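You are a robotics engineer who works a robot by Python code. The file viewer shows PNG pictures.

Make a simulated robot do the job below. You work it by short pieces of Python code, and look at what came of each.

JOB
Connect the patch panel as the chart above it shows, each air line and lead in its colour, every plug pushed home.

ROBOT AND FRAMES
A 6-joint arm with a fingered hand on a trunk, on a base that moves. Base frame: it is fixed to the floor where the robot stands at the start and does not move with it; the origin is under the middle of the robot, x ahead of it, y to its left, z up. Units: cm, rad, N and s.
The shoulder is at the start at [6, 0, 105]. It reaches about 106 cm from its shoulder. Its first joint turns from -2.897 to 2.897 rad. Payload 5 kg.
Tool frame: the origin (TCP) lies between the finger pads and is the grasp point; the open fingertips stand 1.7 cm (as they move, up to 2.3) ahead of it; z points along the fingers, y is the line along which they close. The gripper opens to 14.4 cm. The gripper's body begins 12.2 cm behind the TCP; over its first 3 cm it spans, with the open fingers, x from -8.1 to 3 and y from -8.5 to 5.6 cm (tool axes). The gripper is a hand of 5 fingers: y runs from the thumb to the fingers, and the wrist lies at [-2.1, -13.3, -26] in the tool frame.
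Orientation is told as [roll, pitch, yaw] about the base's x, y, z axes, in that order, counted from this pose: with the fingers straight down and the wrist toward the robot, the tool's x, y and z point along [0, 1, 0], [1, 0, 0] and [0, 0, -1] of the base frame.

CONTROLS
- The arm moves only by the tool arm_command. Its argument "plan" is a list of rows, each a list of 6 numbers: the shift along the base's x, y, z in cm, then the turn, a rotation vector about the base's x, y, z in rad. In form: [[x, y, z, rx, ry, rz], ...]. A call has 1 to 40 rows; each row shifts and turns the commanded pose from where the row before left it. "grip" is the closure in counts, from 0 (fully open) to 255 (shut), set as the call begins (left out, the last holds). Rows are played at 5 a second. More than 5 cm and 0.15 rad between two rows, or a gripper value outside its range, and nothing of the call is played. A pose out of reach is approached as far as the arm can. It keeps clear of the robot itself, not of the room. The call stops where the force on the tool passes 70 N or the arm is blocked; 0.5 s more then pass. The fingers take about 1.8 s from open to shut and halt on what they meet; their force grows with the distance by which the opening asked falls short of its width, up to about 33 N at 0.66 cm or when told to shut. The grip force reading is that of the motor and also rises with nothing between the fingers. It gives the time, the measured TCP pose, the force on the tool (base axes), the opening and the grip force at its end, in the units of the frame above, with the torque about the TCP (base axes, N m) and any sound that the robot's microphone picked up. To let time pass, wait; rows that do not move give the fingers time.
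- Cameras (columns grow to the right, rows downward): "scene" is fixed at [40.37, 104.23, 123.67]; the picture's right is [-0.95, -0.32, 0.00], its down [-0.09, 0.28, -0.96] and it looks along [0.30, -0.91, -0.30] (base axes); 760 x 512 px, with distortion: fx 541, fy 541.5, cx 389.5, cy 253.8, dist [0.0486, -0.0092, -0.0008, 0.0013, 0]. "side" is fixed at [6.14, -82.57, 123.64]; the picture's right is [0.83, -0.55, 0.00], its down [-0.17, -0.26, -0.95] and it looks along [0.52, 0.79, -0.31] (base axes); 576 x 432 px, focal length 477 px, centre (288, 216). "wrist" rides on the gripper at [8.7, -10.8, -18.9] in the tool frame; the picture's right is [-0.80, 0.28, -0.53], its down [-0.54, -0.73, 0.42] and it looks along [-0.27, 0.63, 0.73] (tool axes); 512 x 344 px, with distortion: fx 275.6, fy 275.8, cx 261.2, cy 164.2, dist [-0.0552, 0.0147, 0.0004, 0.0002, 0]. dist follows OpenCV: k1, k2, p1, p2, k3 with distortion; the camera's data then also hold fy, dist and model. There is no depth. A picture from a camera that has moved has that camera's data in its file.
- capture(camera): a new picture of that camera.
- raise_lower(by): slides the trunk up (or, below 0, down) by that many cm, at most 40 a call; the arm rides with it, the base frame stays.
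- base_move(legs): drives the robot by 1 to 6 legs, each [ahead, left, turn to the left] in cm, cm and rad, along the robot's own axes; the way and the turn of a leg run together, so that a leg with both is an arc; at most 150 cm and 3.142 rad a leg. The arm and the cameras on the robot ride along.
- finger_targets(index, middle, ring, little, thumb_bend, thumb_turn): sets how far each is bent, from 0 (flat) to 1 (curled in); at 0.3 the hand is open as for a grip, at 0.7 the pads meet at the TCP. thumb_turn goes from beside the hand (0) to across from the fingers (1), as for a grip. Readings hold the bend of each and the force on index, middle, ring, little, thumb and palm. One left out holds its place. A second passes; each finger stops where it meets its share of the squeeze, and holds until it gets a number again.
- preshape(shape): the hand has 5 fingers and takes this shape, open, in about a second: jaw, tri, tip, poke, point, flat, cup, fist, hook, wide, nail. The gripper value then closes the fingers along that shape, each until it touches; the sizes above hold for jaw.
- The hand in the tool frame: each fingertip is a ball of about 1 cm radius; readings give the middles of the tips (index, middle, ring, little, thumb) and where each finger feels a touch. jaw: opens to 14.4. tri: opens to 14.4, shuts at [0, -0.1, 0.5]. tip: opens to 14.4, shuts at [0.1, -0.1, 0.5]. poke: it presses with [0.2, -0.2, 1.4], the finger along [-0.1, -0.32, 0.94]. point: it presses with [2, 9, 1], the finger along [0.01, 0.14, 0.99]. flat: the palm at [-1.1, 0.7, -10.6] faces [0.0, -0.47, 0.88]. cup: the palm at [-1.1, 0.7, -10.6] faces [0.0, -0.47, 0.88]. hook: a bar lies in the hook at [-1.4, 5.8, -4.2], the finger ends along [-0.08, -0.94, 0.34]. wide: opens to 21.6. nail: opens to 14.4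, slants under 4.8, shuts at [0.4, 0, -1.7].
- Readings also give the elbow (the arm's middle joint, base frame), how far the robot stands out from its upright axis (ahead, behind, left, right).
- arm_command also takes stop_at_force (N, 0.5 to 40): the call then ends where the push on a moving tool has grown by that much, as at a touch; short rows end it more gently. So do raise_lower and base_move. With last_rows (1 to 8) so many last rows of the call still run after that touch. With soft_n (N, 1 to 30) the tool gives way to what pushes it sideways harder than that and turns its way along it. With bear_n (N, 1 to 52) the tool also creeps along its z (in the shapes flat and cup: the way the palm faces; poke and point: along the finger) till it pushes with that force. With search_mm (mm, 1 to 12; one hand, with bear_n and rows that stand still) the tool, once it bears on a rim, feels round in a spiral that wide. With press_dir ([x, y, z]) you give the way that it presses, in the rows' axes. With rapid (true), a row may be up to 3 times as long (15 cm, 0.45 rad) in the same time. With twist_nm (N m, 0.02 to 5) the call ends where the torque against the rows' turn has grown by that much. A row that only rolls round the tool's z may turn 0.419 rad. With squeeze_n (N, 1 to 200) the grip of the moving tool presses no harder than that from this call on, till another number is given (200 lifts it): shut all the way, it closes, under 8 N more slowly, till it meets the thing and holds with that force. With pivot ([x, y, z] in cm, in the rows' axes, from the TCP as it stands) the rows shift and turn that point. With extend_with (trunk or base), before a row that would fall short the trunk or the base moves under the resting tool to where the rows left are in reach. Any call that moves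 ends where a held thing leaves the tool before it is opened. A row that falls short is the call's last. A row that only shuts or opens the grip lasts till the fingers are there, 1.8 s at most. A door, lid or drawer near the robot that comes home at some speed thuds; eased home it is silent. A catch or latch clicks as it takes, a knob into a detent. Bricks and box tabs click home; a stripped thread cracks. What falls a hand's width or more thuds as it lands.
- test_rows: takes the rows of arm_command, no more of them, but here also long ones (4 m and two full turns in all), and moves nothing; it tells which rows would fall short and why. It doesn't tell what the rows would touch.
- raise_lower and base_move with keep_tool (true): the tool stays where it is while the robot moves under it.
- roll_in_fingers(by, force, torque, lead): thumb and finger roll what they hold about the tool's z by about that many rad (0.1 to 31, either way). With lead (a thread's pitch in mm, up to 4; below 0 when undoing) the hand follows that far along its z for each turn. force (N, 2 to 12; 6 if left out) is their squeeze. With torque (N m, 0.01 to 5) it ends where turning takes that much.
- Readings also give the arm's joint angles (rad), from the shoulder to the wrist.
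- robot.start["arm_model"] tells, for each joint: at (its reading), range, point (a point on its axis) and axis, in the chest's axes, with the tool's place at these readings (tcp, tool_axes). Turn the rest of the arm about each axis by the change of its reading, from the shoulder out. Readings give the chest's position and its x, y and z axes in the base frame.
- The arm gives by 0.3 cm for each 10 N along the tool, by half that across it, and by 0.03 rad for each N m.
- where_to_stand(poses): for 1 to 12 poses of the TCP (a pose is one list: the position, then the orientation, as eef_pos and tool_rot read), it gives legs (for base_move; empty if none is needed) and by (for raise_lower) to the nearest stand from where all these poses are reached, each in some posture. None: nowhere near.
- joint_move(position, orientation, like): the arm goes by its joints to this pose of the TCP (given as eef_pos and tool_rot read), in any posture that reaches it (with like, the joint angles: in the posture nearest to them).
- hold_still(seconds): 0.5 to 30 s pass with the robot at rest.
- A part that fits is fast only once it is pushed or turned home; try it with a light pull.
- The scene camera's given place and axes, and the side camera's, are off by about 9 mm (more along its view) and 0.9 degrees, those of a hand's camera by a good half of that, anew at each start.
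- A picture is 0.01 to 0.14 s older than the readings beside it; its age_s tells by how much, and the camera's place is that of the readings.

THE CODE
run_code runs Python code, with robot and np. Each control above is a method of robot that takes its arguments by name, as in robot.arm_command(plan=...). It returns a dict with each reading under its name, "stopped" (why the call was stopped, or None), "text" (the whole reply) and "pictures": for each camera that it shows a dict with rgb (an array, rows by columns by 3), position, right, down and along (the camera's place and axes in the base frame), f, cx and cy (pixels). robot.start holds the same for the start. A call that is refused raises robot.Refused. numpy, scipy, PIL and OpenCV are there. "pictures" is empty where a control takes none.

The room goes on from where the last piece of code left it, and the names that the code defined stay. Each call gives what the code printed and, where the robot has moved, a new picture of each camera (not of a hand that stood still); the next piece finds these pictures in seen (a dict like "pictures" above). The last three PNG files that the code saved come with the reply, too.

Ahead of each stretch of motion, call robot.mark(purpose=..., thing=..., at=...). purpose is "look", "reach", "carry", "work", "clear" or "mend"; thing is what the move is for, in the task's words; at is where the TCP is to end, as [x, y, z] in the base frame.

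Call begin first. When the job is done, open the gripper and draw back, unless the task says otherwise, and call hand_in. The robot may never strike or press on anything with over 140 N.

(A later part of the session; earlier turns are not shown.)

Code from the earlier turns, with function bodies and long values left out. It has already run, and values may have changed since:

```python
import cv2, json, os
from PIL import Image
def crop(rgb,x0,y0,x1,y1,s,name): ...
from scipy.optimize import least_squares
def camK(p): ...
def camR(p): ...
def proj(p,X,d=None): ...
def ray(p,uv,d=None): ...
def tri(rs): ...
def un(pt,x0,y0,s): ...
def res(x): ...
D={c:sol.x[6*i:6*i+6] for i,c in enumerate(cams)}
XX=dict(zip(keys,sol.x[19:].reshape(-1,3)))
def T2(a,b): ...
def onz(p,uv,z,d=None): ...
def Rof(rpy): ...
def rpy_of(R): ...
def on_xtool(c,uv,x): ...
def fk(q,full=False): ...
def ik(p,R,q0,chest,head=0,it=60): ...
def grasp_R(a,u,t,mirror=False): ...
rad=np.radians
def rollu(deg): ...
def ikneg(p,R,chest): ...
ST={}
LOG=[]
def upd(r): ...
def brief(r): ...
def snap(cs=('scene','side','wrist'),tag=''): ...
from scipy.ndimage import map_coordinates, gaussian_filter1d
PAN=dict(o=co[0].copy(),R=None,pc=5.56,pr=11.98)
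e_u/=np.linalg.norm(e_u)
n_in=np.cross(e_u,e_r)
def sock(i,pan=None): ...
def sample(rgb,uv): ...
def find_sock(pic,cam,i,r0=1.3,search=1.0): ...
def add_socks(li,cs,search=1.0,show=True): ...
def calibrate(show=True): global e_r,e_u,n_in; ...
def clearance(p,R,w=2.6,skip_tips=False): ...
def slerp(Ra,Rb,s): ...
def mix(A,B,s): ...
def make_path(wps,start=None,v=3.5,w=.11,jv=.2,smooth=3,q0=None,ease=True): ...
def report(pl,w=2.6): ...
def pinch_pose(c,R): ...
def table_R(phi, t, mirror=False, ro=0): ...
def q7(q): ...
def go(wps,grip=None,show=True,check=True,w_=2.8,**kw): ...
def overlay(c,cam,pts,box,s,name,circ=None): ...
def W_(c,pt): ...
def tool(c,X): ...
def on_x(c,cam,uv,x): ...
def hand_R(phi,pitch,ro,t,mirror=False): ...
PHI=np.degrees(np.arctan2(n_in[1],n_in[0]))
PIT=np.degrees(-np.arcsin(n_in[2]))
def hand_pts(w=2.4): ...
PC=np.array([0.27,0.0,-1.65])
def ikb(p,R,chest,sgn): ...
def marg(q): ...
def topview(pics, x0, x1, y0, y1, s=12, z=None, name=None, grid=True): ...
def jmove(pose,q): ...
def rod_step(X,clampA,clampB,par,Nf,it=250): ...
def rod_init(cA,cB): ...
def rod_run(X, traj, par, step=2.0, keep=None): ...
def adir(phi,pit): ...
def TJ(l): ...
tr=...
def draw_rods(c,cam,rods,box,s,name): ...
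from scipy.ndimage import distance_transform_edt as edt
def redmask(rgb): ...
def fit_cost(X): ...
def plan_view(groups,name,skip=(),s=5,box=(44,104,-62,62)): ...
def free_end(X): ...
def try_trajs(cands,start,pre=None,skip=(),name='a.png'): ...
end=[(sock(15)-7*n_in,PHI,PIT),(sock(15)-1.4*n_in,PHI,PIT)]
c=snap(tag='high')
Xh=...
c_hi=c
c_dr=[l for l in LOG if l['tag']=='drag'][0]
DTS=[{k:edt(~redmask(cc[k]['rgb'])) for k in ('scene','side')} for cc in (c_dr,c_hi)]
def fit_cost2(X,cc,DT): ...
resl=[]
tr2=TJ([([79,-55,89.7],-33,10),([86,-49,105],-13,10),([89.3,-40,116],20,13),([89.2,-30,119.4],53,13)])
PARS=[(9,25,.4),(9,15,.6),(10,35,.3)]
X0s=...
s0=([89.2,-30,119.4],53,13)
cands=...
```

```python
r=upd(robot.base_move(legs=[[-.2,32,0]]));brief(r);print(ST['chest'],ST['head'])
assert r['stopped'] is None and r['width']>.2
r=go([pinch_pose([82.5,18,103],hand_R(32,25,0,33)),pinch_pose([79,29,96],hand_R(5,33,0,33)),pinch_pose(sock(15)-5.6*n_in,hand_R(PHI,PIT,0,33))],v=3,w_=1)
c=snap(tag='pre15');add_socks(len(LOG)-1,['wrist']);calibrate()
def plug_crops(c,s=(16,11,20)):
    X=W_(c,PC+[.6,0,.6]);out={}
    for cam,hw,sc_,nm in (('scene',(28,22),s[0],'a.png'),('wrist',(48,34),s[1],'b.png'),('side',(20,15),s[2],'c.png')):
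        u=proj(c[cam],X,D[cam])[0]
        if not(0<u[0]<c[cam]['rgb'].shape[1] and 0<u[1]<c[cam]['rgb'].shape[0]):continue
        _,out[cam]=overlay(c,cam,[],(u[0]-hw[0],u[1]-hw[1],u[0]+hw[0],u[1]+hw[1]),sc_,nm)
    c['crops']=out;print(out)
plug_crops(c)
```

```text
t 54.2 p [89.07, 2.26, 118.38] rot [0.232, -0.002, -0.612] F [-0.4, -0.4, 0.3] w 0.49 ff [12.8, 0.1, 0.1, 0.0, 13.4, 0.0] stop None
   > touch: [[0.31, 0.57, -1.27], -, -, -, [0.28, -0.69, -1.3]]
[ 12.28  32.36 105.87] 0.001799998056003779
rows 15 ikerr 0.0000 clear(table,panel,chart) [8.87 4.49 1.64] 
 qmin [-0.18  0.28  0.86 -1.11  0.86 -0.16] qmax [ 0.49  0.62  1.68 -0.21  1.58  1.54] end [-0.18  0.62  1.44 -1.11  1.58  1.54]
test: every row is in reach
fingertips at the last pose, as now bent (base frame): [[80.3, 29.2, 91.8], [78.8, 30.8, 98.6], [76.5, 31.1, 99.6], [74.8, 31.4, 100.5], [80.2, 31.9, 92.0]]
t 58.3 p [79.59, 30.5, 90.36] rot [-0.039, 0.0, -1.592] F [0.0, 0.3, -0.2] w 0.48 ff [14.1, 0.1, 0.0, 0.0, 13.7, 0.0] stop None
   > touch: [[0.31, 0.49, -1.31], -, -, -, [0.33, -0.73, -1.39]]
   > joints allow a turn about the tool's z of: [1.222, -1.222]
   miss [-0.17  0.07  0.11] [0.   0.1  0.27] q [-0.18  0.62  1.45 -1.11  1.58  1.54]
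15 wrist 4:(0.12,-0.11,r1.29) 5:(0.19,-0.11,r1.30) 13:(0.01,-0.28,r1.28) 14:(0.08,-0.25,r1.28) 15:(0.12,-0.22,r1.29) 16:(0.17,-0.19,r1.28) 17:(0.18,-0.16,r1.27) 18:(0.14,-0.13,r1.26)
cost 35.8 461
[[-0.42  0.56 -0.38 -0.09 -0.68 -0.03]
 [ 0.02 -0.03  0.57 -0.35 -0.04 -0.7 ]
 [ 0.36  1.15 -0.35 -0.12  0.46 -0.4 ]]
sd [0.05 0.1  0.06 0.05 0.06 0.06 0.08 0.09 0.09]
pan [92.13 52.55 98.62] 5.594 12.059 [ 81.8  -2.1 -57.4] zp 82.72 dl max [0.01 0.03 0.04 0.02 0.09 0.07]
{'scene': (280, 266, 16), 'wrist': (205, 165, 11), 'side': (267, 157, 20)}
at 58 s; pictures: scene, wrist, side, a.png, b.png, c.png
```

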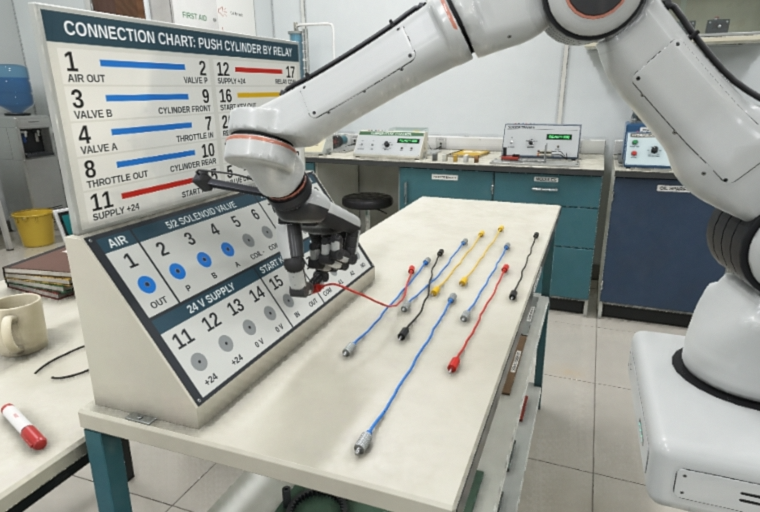

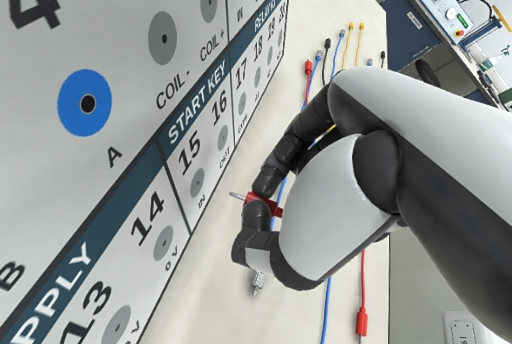

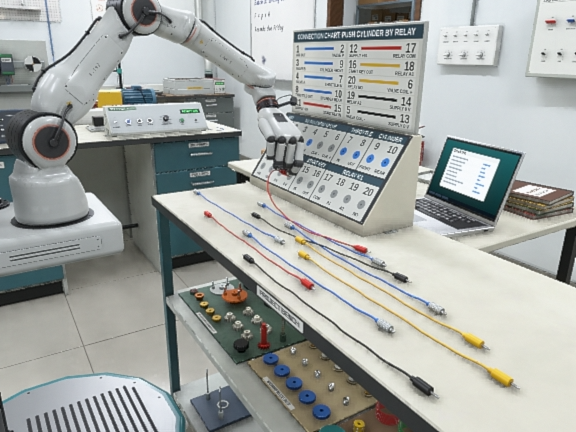

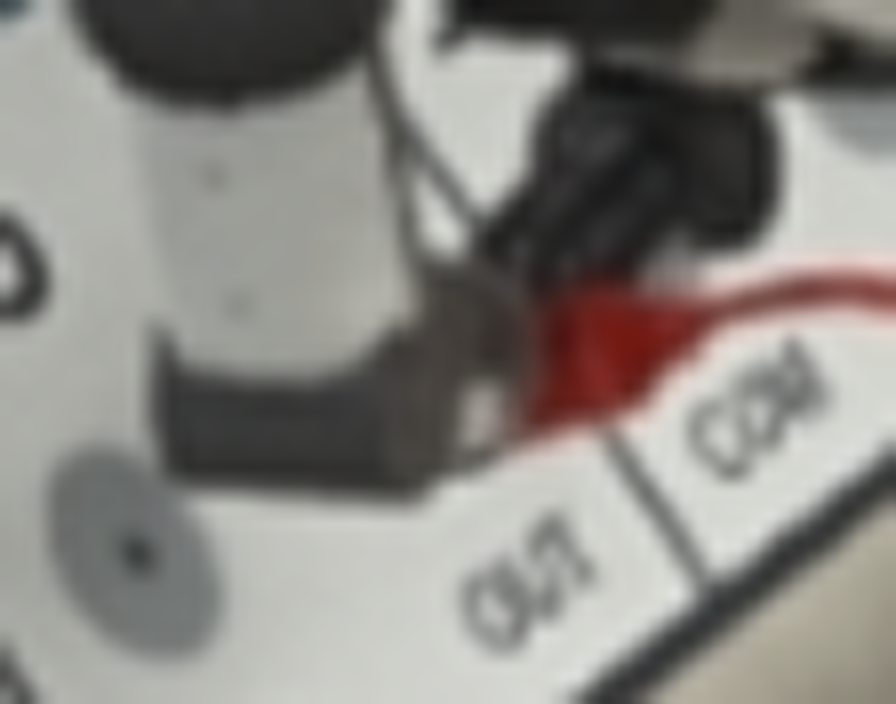

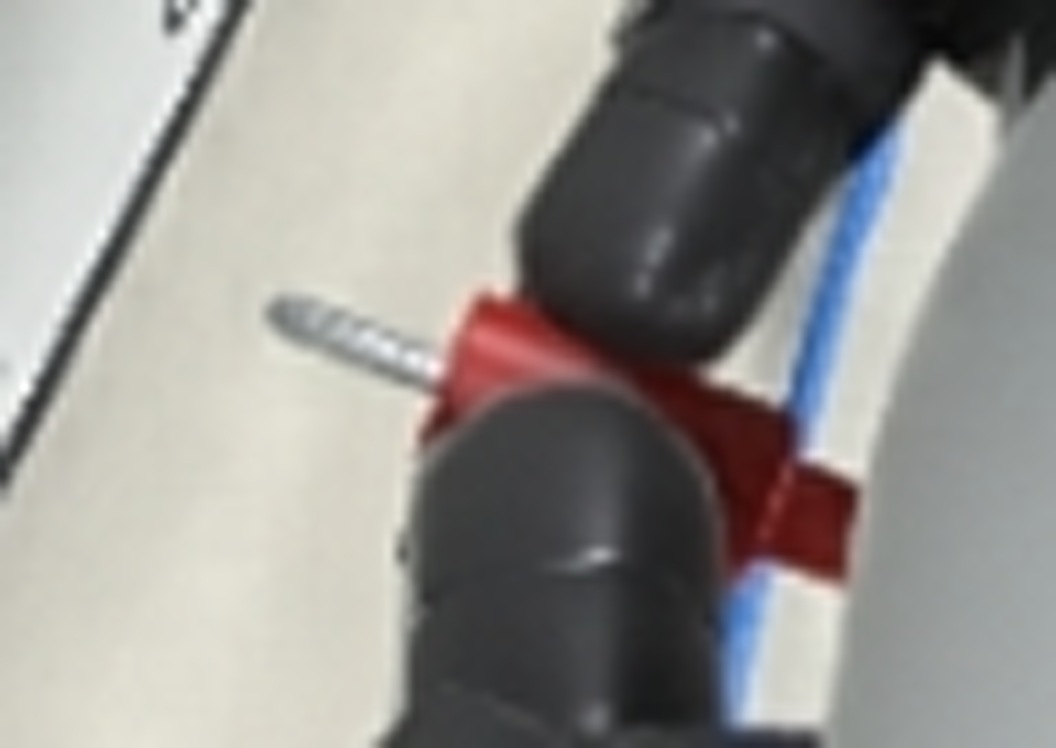

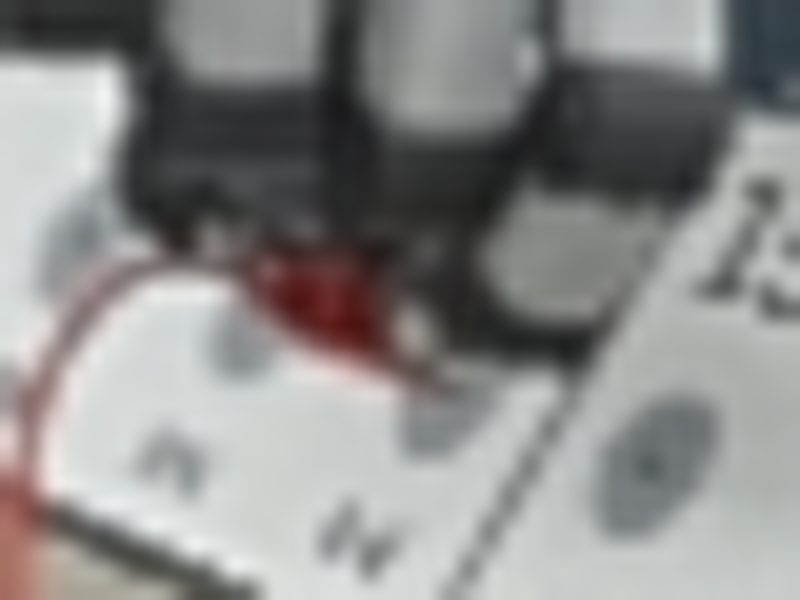

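```python
import re
GE={'el':dict(tip=2.65,front=1.31,rear=-1.28,rel=-2.08,r=.75,rp=.2,rr=.45),'air':dict(tip=2.2,front=1.33,rear=-1.33,rel=-2.2,r=.75,rp=.3,rr=.45)}
def touches(r):
    t=r.get('touch');return t
def fit_plug(c,obs,kind='el',touch=None,t0=30,verbose=True,ysig=.15):
    g=GE[kind]
    def un_(x):
        t,yw=x[3],x[4];return x[:3],np.array([np.cos(t)*np.cos(yw),np.sin(yw),np.sin(t)*np.cos(yw)])
    def res(x):
        o,a=un_(x);r_=[]
        for cam,key,pt,sg in obs:
            uv=un(pt,*c['crops'][cam]) if cam in c.get('crops',{}) and not isinstance(pt,np.ndarray) else pt
            r_+=list((proj(c[cam],W_(c,o+a*g[key]),D[cam])[0]-uv)/sg)
        if touch is not None:
            d=np.array(touch)-o;r_+=list((d-a*(d@a))/.15)
        r_+=[x[4]/ysig,(x[3]-rad(t0))/.3]
        return np.array(r_)
    s=least_squares(res,[.2,0,-1.3,rad(t0),0]);o,a=un_(s.x);sdv=np.sqrt(np.diag(np.linalg.inv(s.jac.T@s.jac)))
    if verbose:print('centre',o,'t %.1f yaw %.1f'%tuple(np.degrees(s.x[3:])),'tip',o+a*g['tip'],'sd',sdv*[1,1,1,57,57],'cost %.1f'%s.cost)
    return o,a
def draw_plug(c,cam,o,a,kind,name,world=False):
    g=GE[kind];x0,y0,s=c['crops'][cam];hw={'scene':(56,44),'wrist':(96,68),'side':(40,30)}[cam]
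    im,_=overlay(c,cam,[],(x0,y0,x0+hw[0],y0+hw[1]),s,None)
    if not world:o=W_(c,o);a=c['R']@a
    b1=np.cross(a,[.3,.5,.8]);b1/=np.linalg.norm(b1);b2=np.cross(a,b1);an=np.linspace(0,2*np.pi,40)[:,None]
    for k0,k1,rr in (('tip','front',g['rp']),('front','rear',g['r']),('rear','rel',g['rr'])):
        pts=np.vstack([o+a*g[k]+rr*(np.cos(an)*b1+np.sin(an)*b2) for k in (k0,k1)])
        u=((proj(c[cam],pts,D[cam])-[x0,y0]+.5)*s-.5).astype(np.int32)
        cv2.polylines(im,[cv2.convexHull(u)],True,(0,255,0),1)
    if name:Image.fromarray(im).save(name)
    return im
def draw_all(c,o,a,kind,name='a.png',h=420):
    ims=[draw_plug(c,cam,o,a,kind,None) for cam in c['crops']]
    Image.fromarray(np.hstack([cv2.resize(im,(int(im.shape[1]*h/im.shape[0]),h),interpolation=cv2.INTER_AREA) for im in ims])).save(name)
print(r.get('touch'))
o,a=fit_plug(c,[('wrist','tip',(268,310),.3),('wrist','front',(445,375),.4),('wrist','rear',(768,508),.4),('scene','rel',(705,322),.7),('scene','rear',(625,355),.8),('side','rel',(250,280),.8)],touch=[.32,-.12,-1.35])
draw_all(c,o,a,'el')
```

```text
[[0.31, 0.49, -1.31], None, None, None, [0.33, -0.73, -1.39]]
centre [ 0.26 -0.2  -1.2 ] t 15.2 yaw -3.3 tip [ 2.81 -0.35 -0.5 ] sd [0.04 0.07 0.1  3.78 2.33] cost 3.9
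at 58 s; pictures: a.png
```

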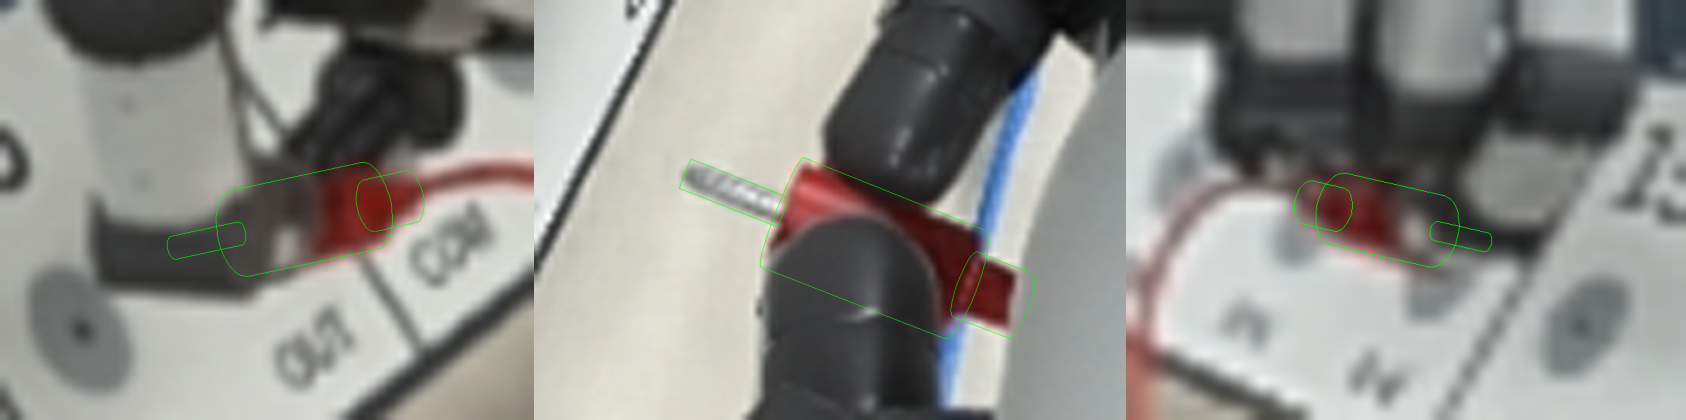

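```python
GE['el'].update(r=.7,rr=.4);GE['air'].update(r=.72,rr=.42)
def fit_plug(c,obs,kind='el',touch=None,t0=30,verbose=True,ysig=.15,tsig=.3):
    g=GE[kind]
    def un_(x):
        t,yw=x[3],x[4];return x[:3],np.array([np.cos(t)*np.cos(yw),np.sin(yw),np.sin(t)*np.cos(yw)])
    OB=[]
    for cam,key,pt,sg in obs:
        uv=pt if isinstance(pt,np.ndarray) else un(pt,*c['crops'][cam]);C,v=ray(c[cam],uv,D[cam]);OB.append((cam,key,uv,sg,tool(c,C),v[0]@c['R']))
    def res(x):
        o,a=un_(x);r_=[]
        for cam,key,uv,sg,C,v in OB:
            if key in('r','rr','rp','ax'):
                n=np.cross(a,v);n/=np.linalg.norm(n);d=(C-o)@n
                r_.append(((abs(d)-g[key]) if key!='ax' else d)*c[cam]['f']/np.linalg.norm(C-o)/sg)
            else:r_+=list((proj(c[cam],W_(c,o+a*g[key]),D[cam])[0]-uv)/sg)
        if touch is not None:
            d=np.array(touch)-o;r_+=list((d-a*(d@a))/np.array([.2,.08,.2]))
        r_+=[x[4]/ysig,(x[3]-rad(t0))/tsig]
        return np.array(r_)
    s=least_squares(res,[.2,-.1,-1.2,rad(t0),0]);o,a=un_(s.x);sdv=np.sqrt(np.diag(np.linalg.inv(s.jac.T@s.jac)))
    if verbose:print('centre',o,'t %.1f yaw %.1f'%tuple(np.degrees(s.x[3:])),'tip',o+a*g['tip'],'sd',sdv*[1,1,1,57,57],'cost %.1f'%s.cost)
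    return o,a
obs=[('wrist','tip',(268,310),.3),('wrist','front',(445,375),.4),('wrist','rear',(770,508),.5),('wrist','r',(490,293),.3),('wrist','r',(790,418),.3),('wrist','rr',(830,470),.3),('wrist','rr',(810,574),.3),
 ('scene','rel',(705,322),1),('scene','r',(510,455),.4),('scene','r',(560,440),.4),('scene','r',(605,425),.4),('side','rel',(250,280),1),('side','r',(300,342),.4),('side','r',(360,372),.4),('side','r',(425,397),.4)]
o,a=fit_plug(c,obs,touch=[.32,-.12,-1.35])
draw_all(c,o,a,'el')
```

```text
centre [ 0.21 -0.11 -1.06] t 20.3 yaw -0.5 tip [ 2.7  -0.13 -0.14] sd [0.02 0.02 0.03 2.32 1.45] cost 7.6
at 58 s; pictures: a.png
```

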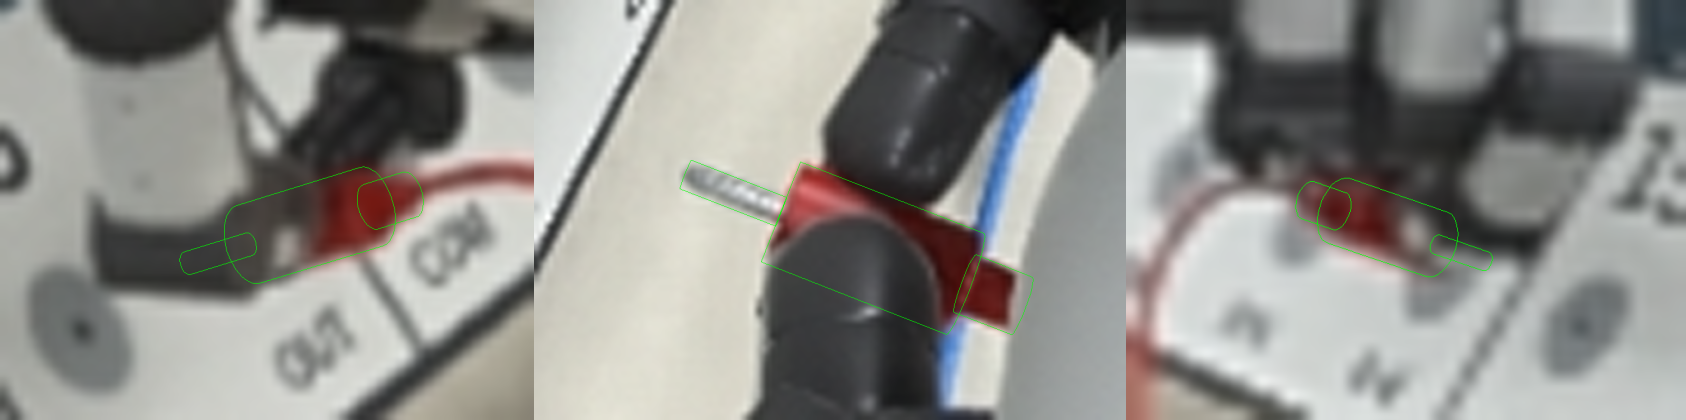

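```python
def hand_pts(w=2.4):
    d=(2.9-w)/2;P_=[]
    def seg(a,b,r,n=4):
        for s in np.linspace(0,1,n):P_.append([*(np.array(a)*(1-s)+np.array(b)*s),r])
    it,idp,ipp=(.3,2.6-d,-1.55),(.7,4.9-.9*d,-2.1),(1.2,6.7-.55*d,-5.1)
    tt,tip_,tm=(.2,-2.6+d,-1.75),(.3,-5.9+d,-2.55),(.8,-6.3+.55*d,-7.2)
    seg(it,idp,.9,3);seg(idp,ipp,1);seg(ipp,(1.8,4.4,-11),1.1)
    seg(tt,tip_,1,3);seg(tip_,tm,1.2);seg((.8,-5.8+.5*d,-8),(1,-3.9,-12.5),1.9)
    for a,b,m in [((-1.4,4.2,-4),(-1.3,.6,-4.4),(-1.4,4.2,-11)),((-3.8,3.9,-4.7),(-3.7,0,-5.1),(-4,4.2,-11.2)),((-6,2.8,-6.2),(-5.7,-.4,-6.1),(-7,3.3,-11.8))]:
        seg(a,b,1);seg(a,m,1.1)
    seg((-6,3,-12.5),(-4.5,-5,-17),2.2);seg((1,3,-12.5),(0,-5,-17),2.2);seg((-2.1,-7,-18),(-2.1,-13.3,-26),4.5)
    P_.append([9.1,-11.7,-20,2.0])
    return np.array(P_)
def pan_rel(X,i):return (X-sock(i))@PAN['R']   # right, up, out
Ri=hand_R(PHI,PIT,0,31);tipT=o+a*GE['el']['tip'];oT=o.copy()
print('home clearance',clearance(sock(15)-1.31*n_in-Ri@oT,Ri,.7,True))
r=go([(sock(15)-.5*n_in-Ri@tipT,Ri)],v=.8,w=.03,w_=.7)
c=snap(tag='mouth15');print(pan_rel(W_(c,tipT),15))
def mouth_view(c,i,tipT,name='b.png',s=14):
    u=proj(c['wrist'],W_(c,tipT),D['wrist'])[0]
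    im,cr=overlay(c,'wrist',[W_(c,tipT),sock(i),sock(i)-n_in*pan_rel(W_(c,tipT),i)[2]],(u[0]-26,u[1]-26,u[0]+56,u[1]+26),s,name);c['crops']={'wrist':cr};print(cr)
mouth_view(c,15,tipT)
overlay(c,'scene',[],(150,140,380,330),4,'a.png');
```

```text
home clearance (array([7.32, 0.43, 1.56]), (np.int64(0), np.int64(2), np.int64(56)))
rows 4 ikerr 0.0000 clear(table,panel,chart) [7.69 2.22 3.31] 
 qmin [-0.18  0.62  1.33 -1.12  1.58  1.47] qmax [-0.17  0.71  1.45 -1.11  1.63  1.54] end [-0.17  0.71  1.33 -1.12  1.63  1.47]
test: every row is in reach
fingertips at the last pose, as now bent (base frame): [[82.2, 29.0, 90.5], [81.1, 30.4, 97.4], [78.8, 30.8, 98.6], [77.1, 31.2, 99.4], [82.2, 31.7, 90.7]]
t 59.5 p [81.55, 30.18, 88.89] rot [-0.068, -0.004, -1.599] F [0.2, 0.7, 0.8] w 0.48 ff [12.2, 0.0, 0.0, 0.1, 12.2, 0.0] stop None
   > touch: [[0.43, 0.51, -1.31], -, -, -, [0.33, -0.68, -1.43]]
   > joints allow a turn about the tool's z of: [0.873, -1.396]
   miss [ 0.03 -0.12 -0.2 ] [-0.24 -0.23 -0.13] q [-0.17  0.71  1.33 -1.12  1.63  1.48]
[ 0.12 -0.13  0.37]
(202, 168, 14)
at 60 s; pictures: scene, wrist, side, b.png, a.png
```

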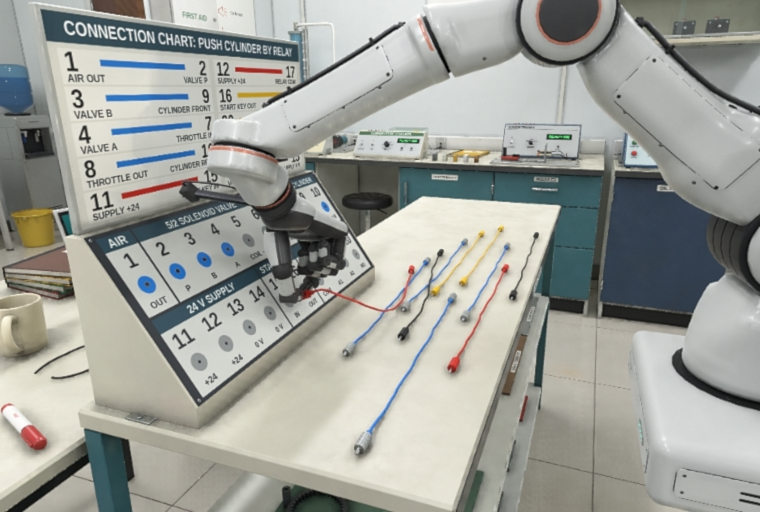

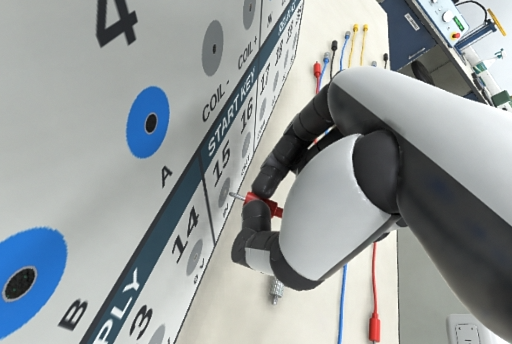

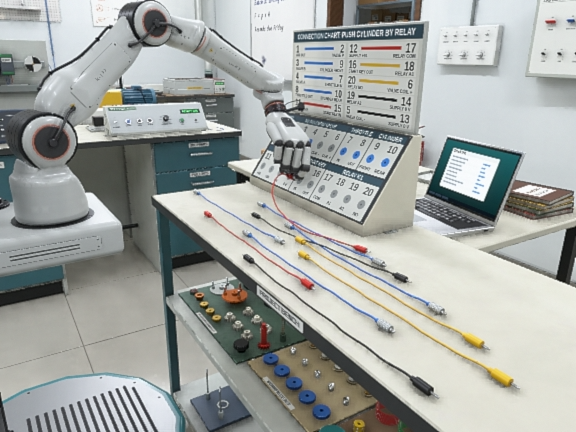

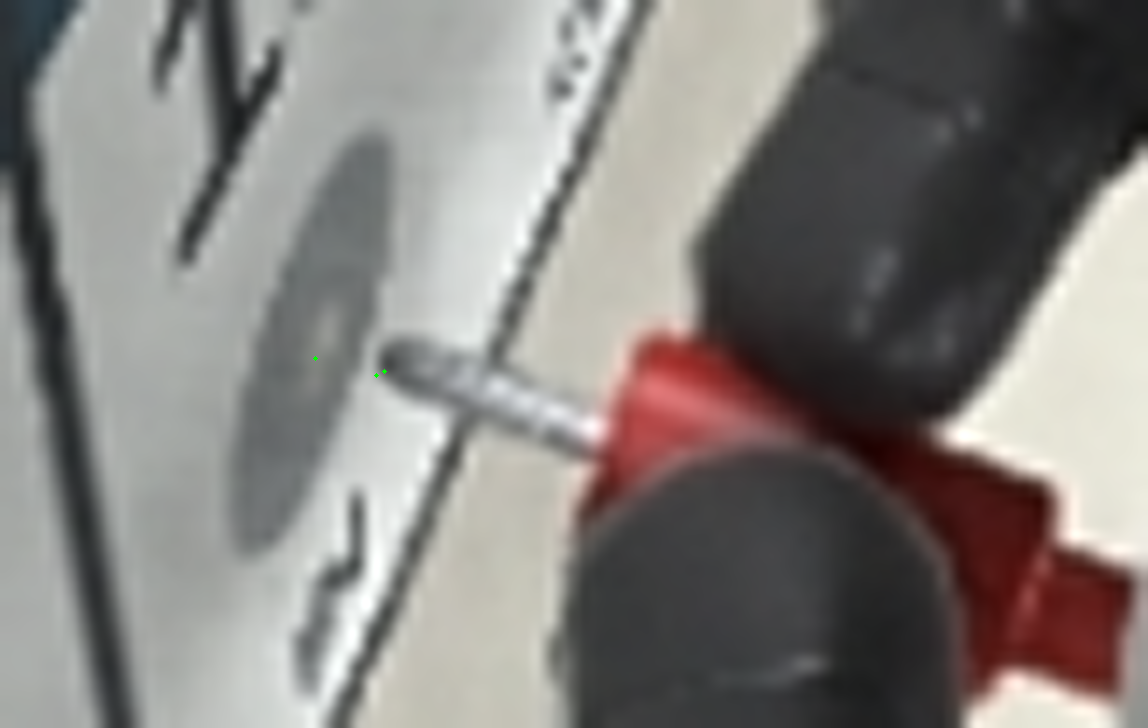

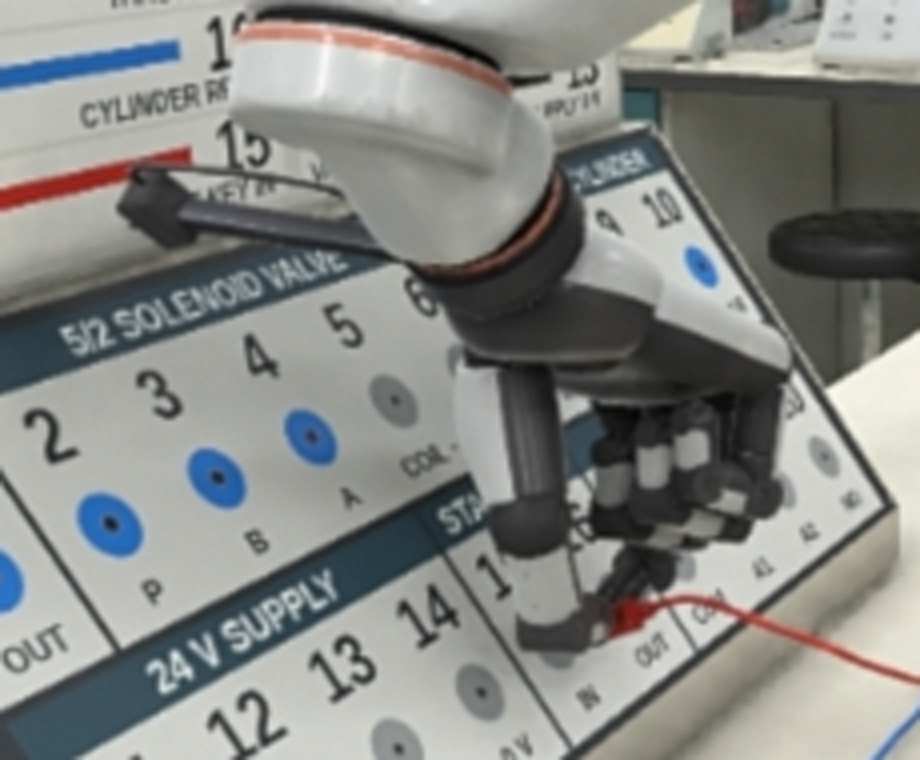

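```python
robot.mark(purpose="work",thing="red lead plug into socket 15",at=[float(x) for x in sock(15)-1.31*n_in-Ri@oT])
def pf(r):return np.array(r.get('mean force',r['force']))@PAN['R']
def rows_to(dp,n):return [[*[float(x) for x in np.array(dp)/n],0,0,0]]*n
d=sock(15)+.35*n_in-W_(ST,tipT)
lat=d-n_in*(d@n_in)
rows=rows_to(lat*.7+n_in*.15,2)+rows_to(d-lat*.7-n_in*.15,5)
r=upd(robot.arm_command(plan=rows,stop_at_force=5));brief(r);print('tip',pan_rel(W_(ST,tipT),15),'F',pf(r))
c=snap(tag='in15');mouth_view(c,15,tipT)
```

```text
t 61.4 p [82.4, 30.21, 88.77] rot [-0.069, -0.003, -1.601] F [-2.7, -0.1, 0.6] w 0.48 ff [15.3, 0.0, 0.1, 0.0, 15.1, 0.0] stop None
   > touch: [[0.44, 0.5, -1.21], -, -, -, [0.31, -0.74, -1.12]]
   > joints allow a turn about the tool's z of: [0.873, -1.396]
tip [ 0.08  0.25 -0.39] F [ 0.17 -1.06  2.55]
(201, 166, 14)
at 62 s; pictures: scene, wrist, side, b.png
```

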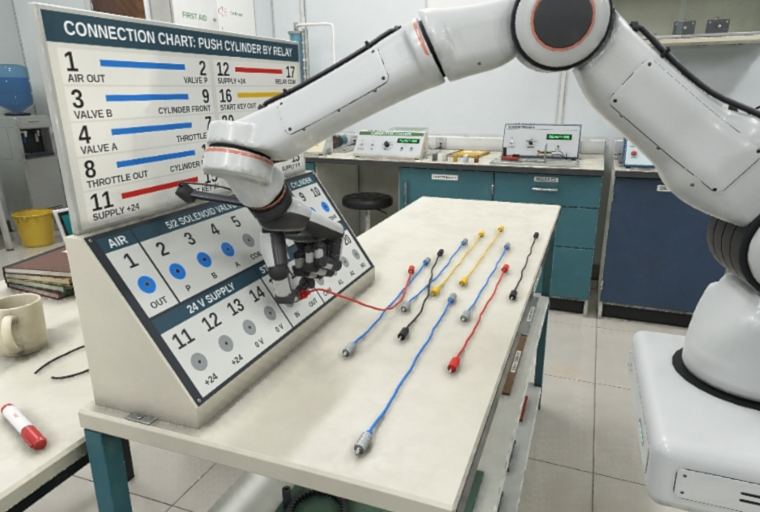

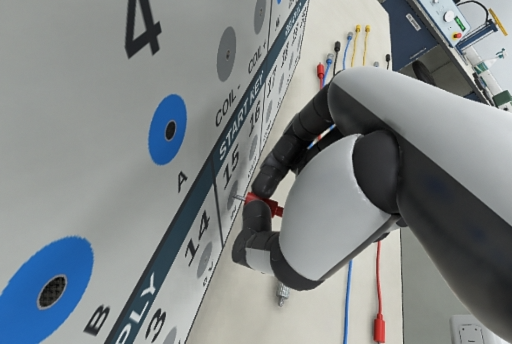

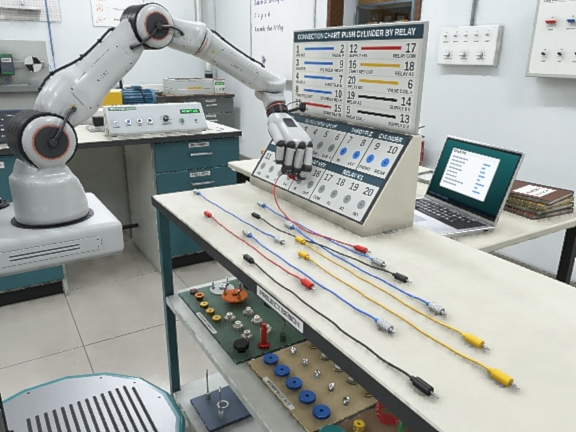

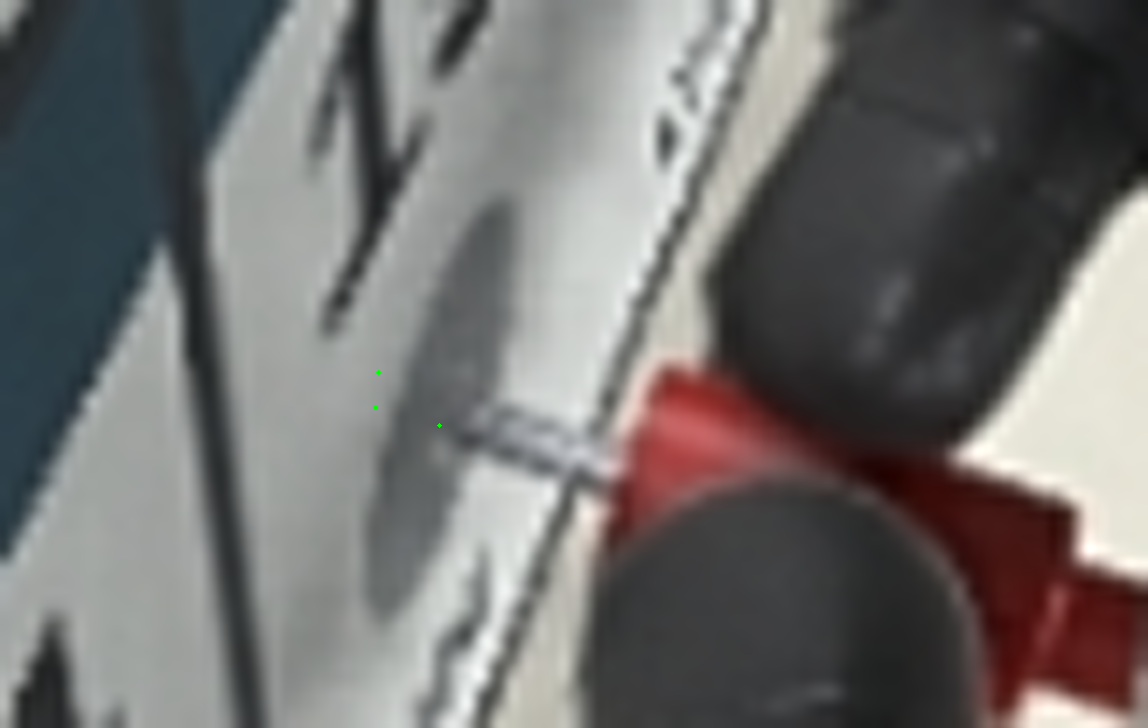

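```python
print('centre',pan_rel(W_(ST,oT),15))
lat=e_u*.25
r=upd(robot.arm_command(plan=rows_to(lat+n_in*.3,3)+rows_to(n_in*1.0,8),stop_at_force=14));brief(r);print('centre',pan_rel(W_(ST,oT),15),'F',pf(r))
c=snap(tag='home15');mouth_view(c,15,tipT)
overlay(c,'scene',[],(270,270,330,315),14,'a.png');
```

```text
centre [ 0.09 -0.24  2.21]
t 64.6 p [83.34, 30.26, 88.39] rot [-0.069, -0.003, -1.601] F [-9.3, -0.5, 4.0] w 0.48 ff [29.5, 0.0, 0.1, 0.0, 29.9, 0.0] stop None
   > touch: [[0.21, 0.47, -1.09], -, -, -, [0.19, -0.64, -1.23]]
   > joints allow a turn about the tool's z of: [0.698, -1.396]
centre [ 0.01 -0.02  1.22] F [ 0.74 -2.06  9.9 ]
(201, 166, 14)
at 65 s; pictures: scene, wrist, side, b.png, a.png
```

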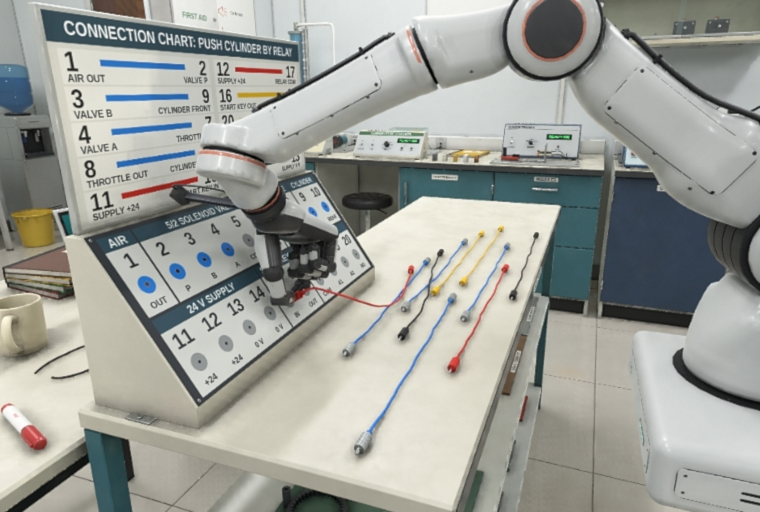

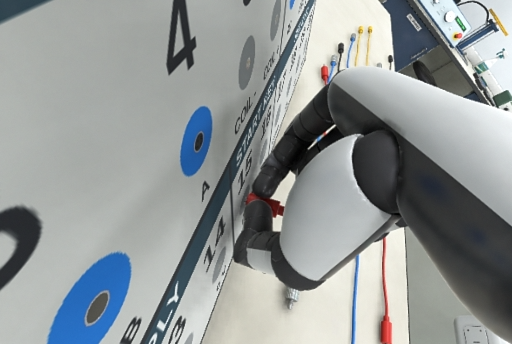

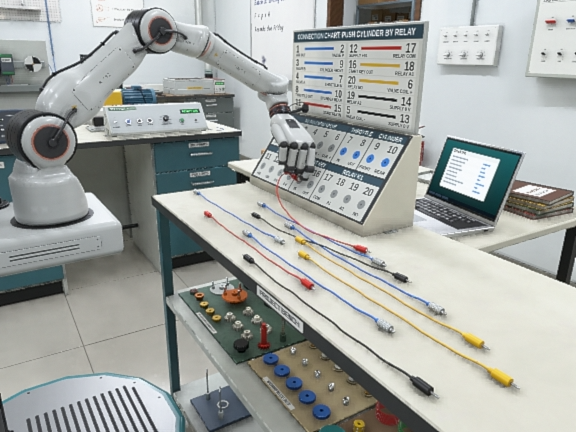

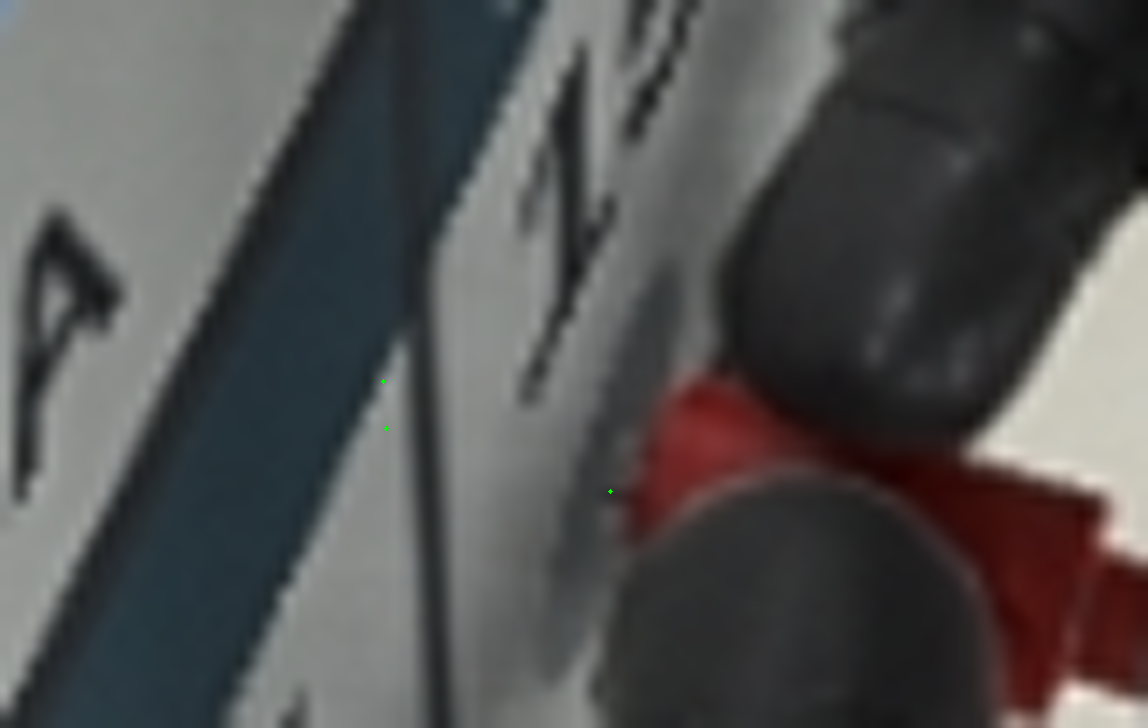

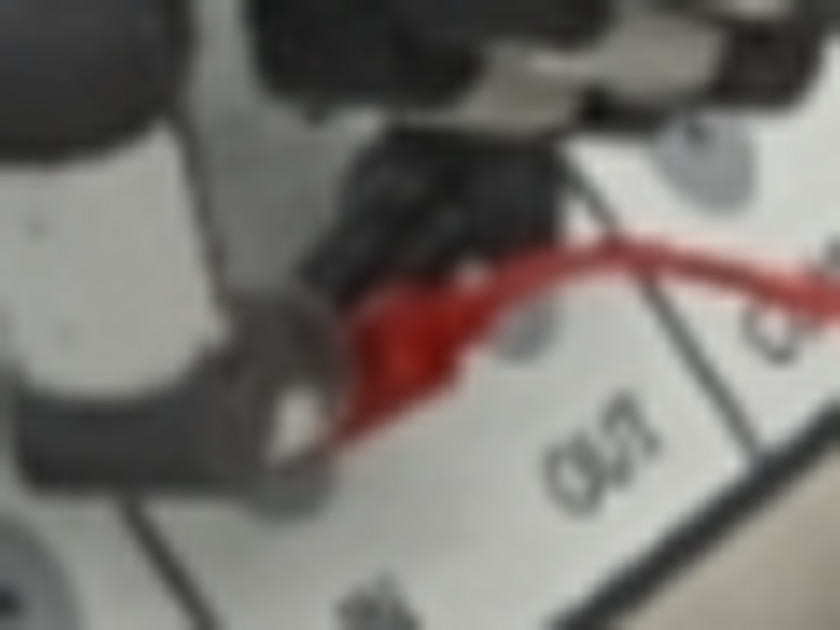

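```python
r=upd(robot.arm_command(plan=rows_to(n_in*.45,6)+[[0]*6]*2,stop_at_force=12));brief(r);print('centre',pan_rel(W_(ST,oT),15),'F',pf(r))
c=snap(tag='home15b');mouth_view(c,15,tipT)
```

```text
t 66.3 p [83.63, 30.38, 88.23] rot [-0.066, -0.003, -1.602] F [-15.4, 0.9, 8.5] w 0.49 ff [31.0, 0.0, 0.0, 0.1, 31.1, 0.1] stop None
   > mean force: [-15.09, 0.97, 8.61]
   > touch: [[0.22, 0.52, -1.04], -, -, -, [0.24, -0.68, -1.21]]
   > joints allow a turn about the tool's z of: [0.698, -1.396]
   > heard: snap
centre [-0.12  0.02  0.9 ] F [-0.59 -1.63 17.31]
(201, 167, 14)
at 66 s; pictures: scene, wrist, side, b.png
```

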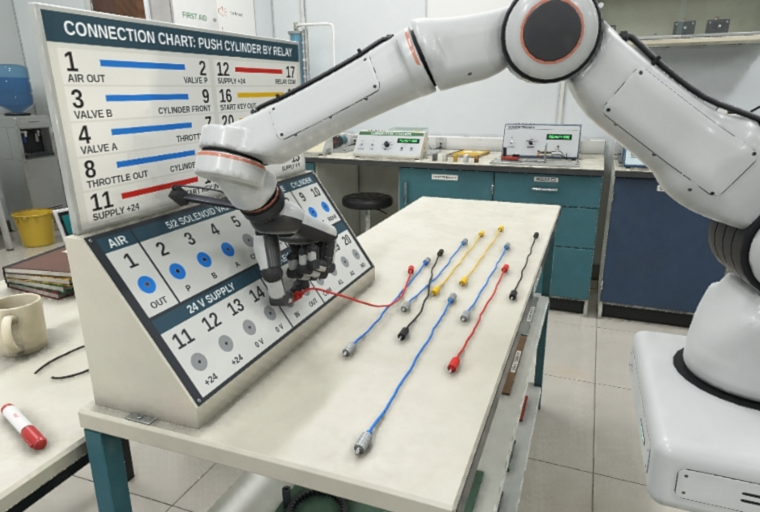

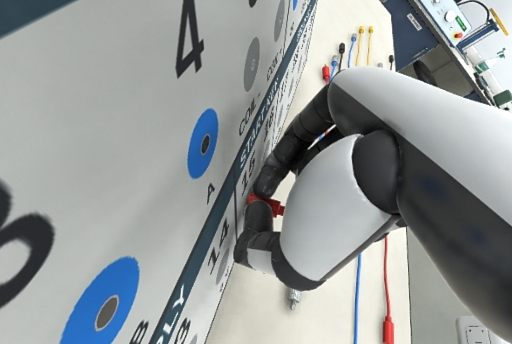

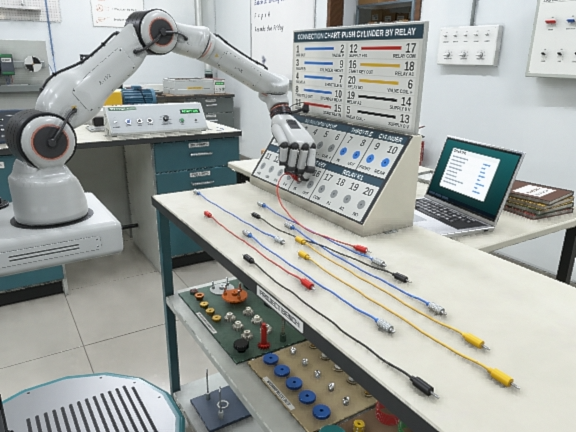

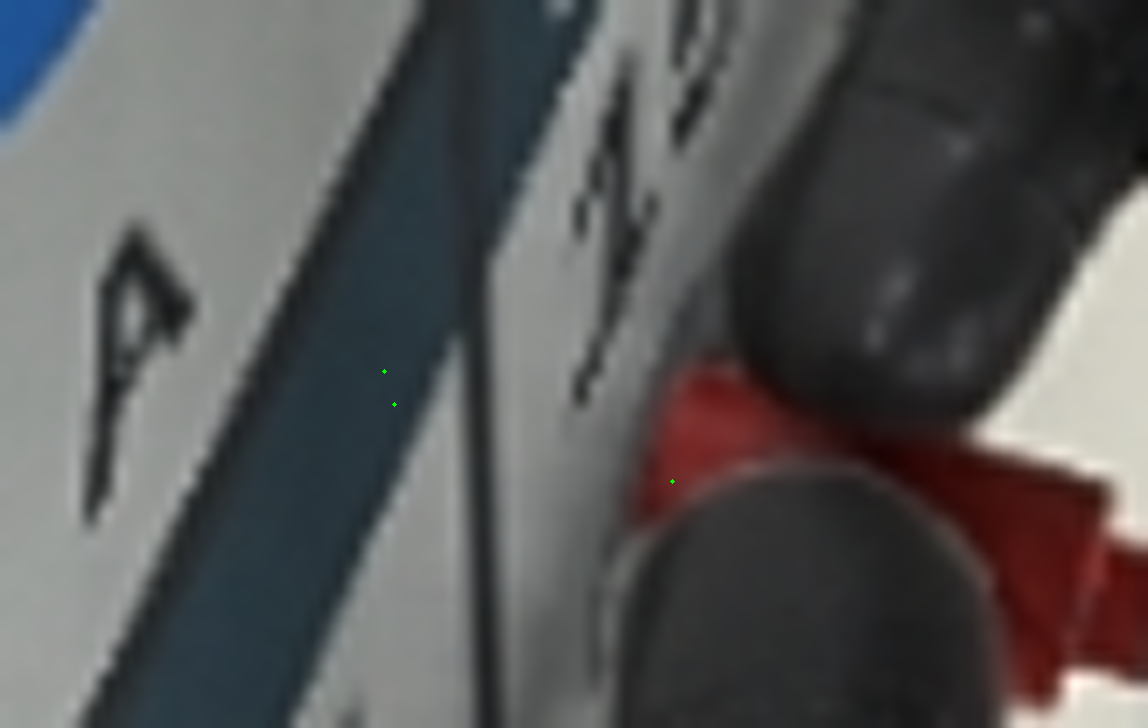

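```python
r=upd(robot.arm_command(plan=rows_to(-n_in*.62,4)+[[0]*6]*2));brief(r);print('centre',pan_rel(W_(ST,oT),15),'F',pf(r))
c=snap(tag='pull15');mouth_view(c,15,tipT,s=8)
topview([(c['side'],'side'),(c['scene'],'scene'),(c['wrist'],'wrist')],69,81,-19,2,s=28,name='a.png');
```

```text
t 67.9 p [83.47, 30.31, 88.28] rot [-0.068, -0.002, -1.599] F [2.8, -0.3, 1.8] w 0.48 ff [14.6, 0.0, 0.1, 0.0, 15.2, 0.1] stop None
   > mean force: [1.59, 0.25, 0.15]
   > touch: [[0.32, 0.5, -1.14], -, -, -, [0.18, -0.66, -1.34]]
   > joints allow a turn about the tool's z of: [0.698, -1.396]
centre [-0.04 -0.03  1.05] F [-0.29  1.03 -1.21]
(201, 167, 8)
at 68 s; pictures: scene, wrist, side, b.png, a.png
```

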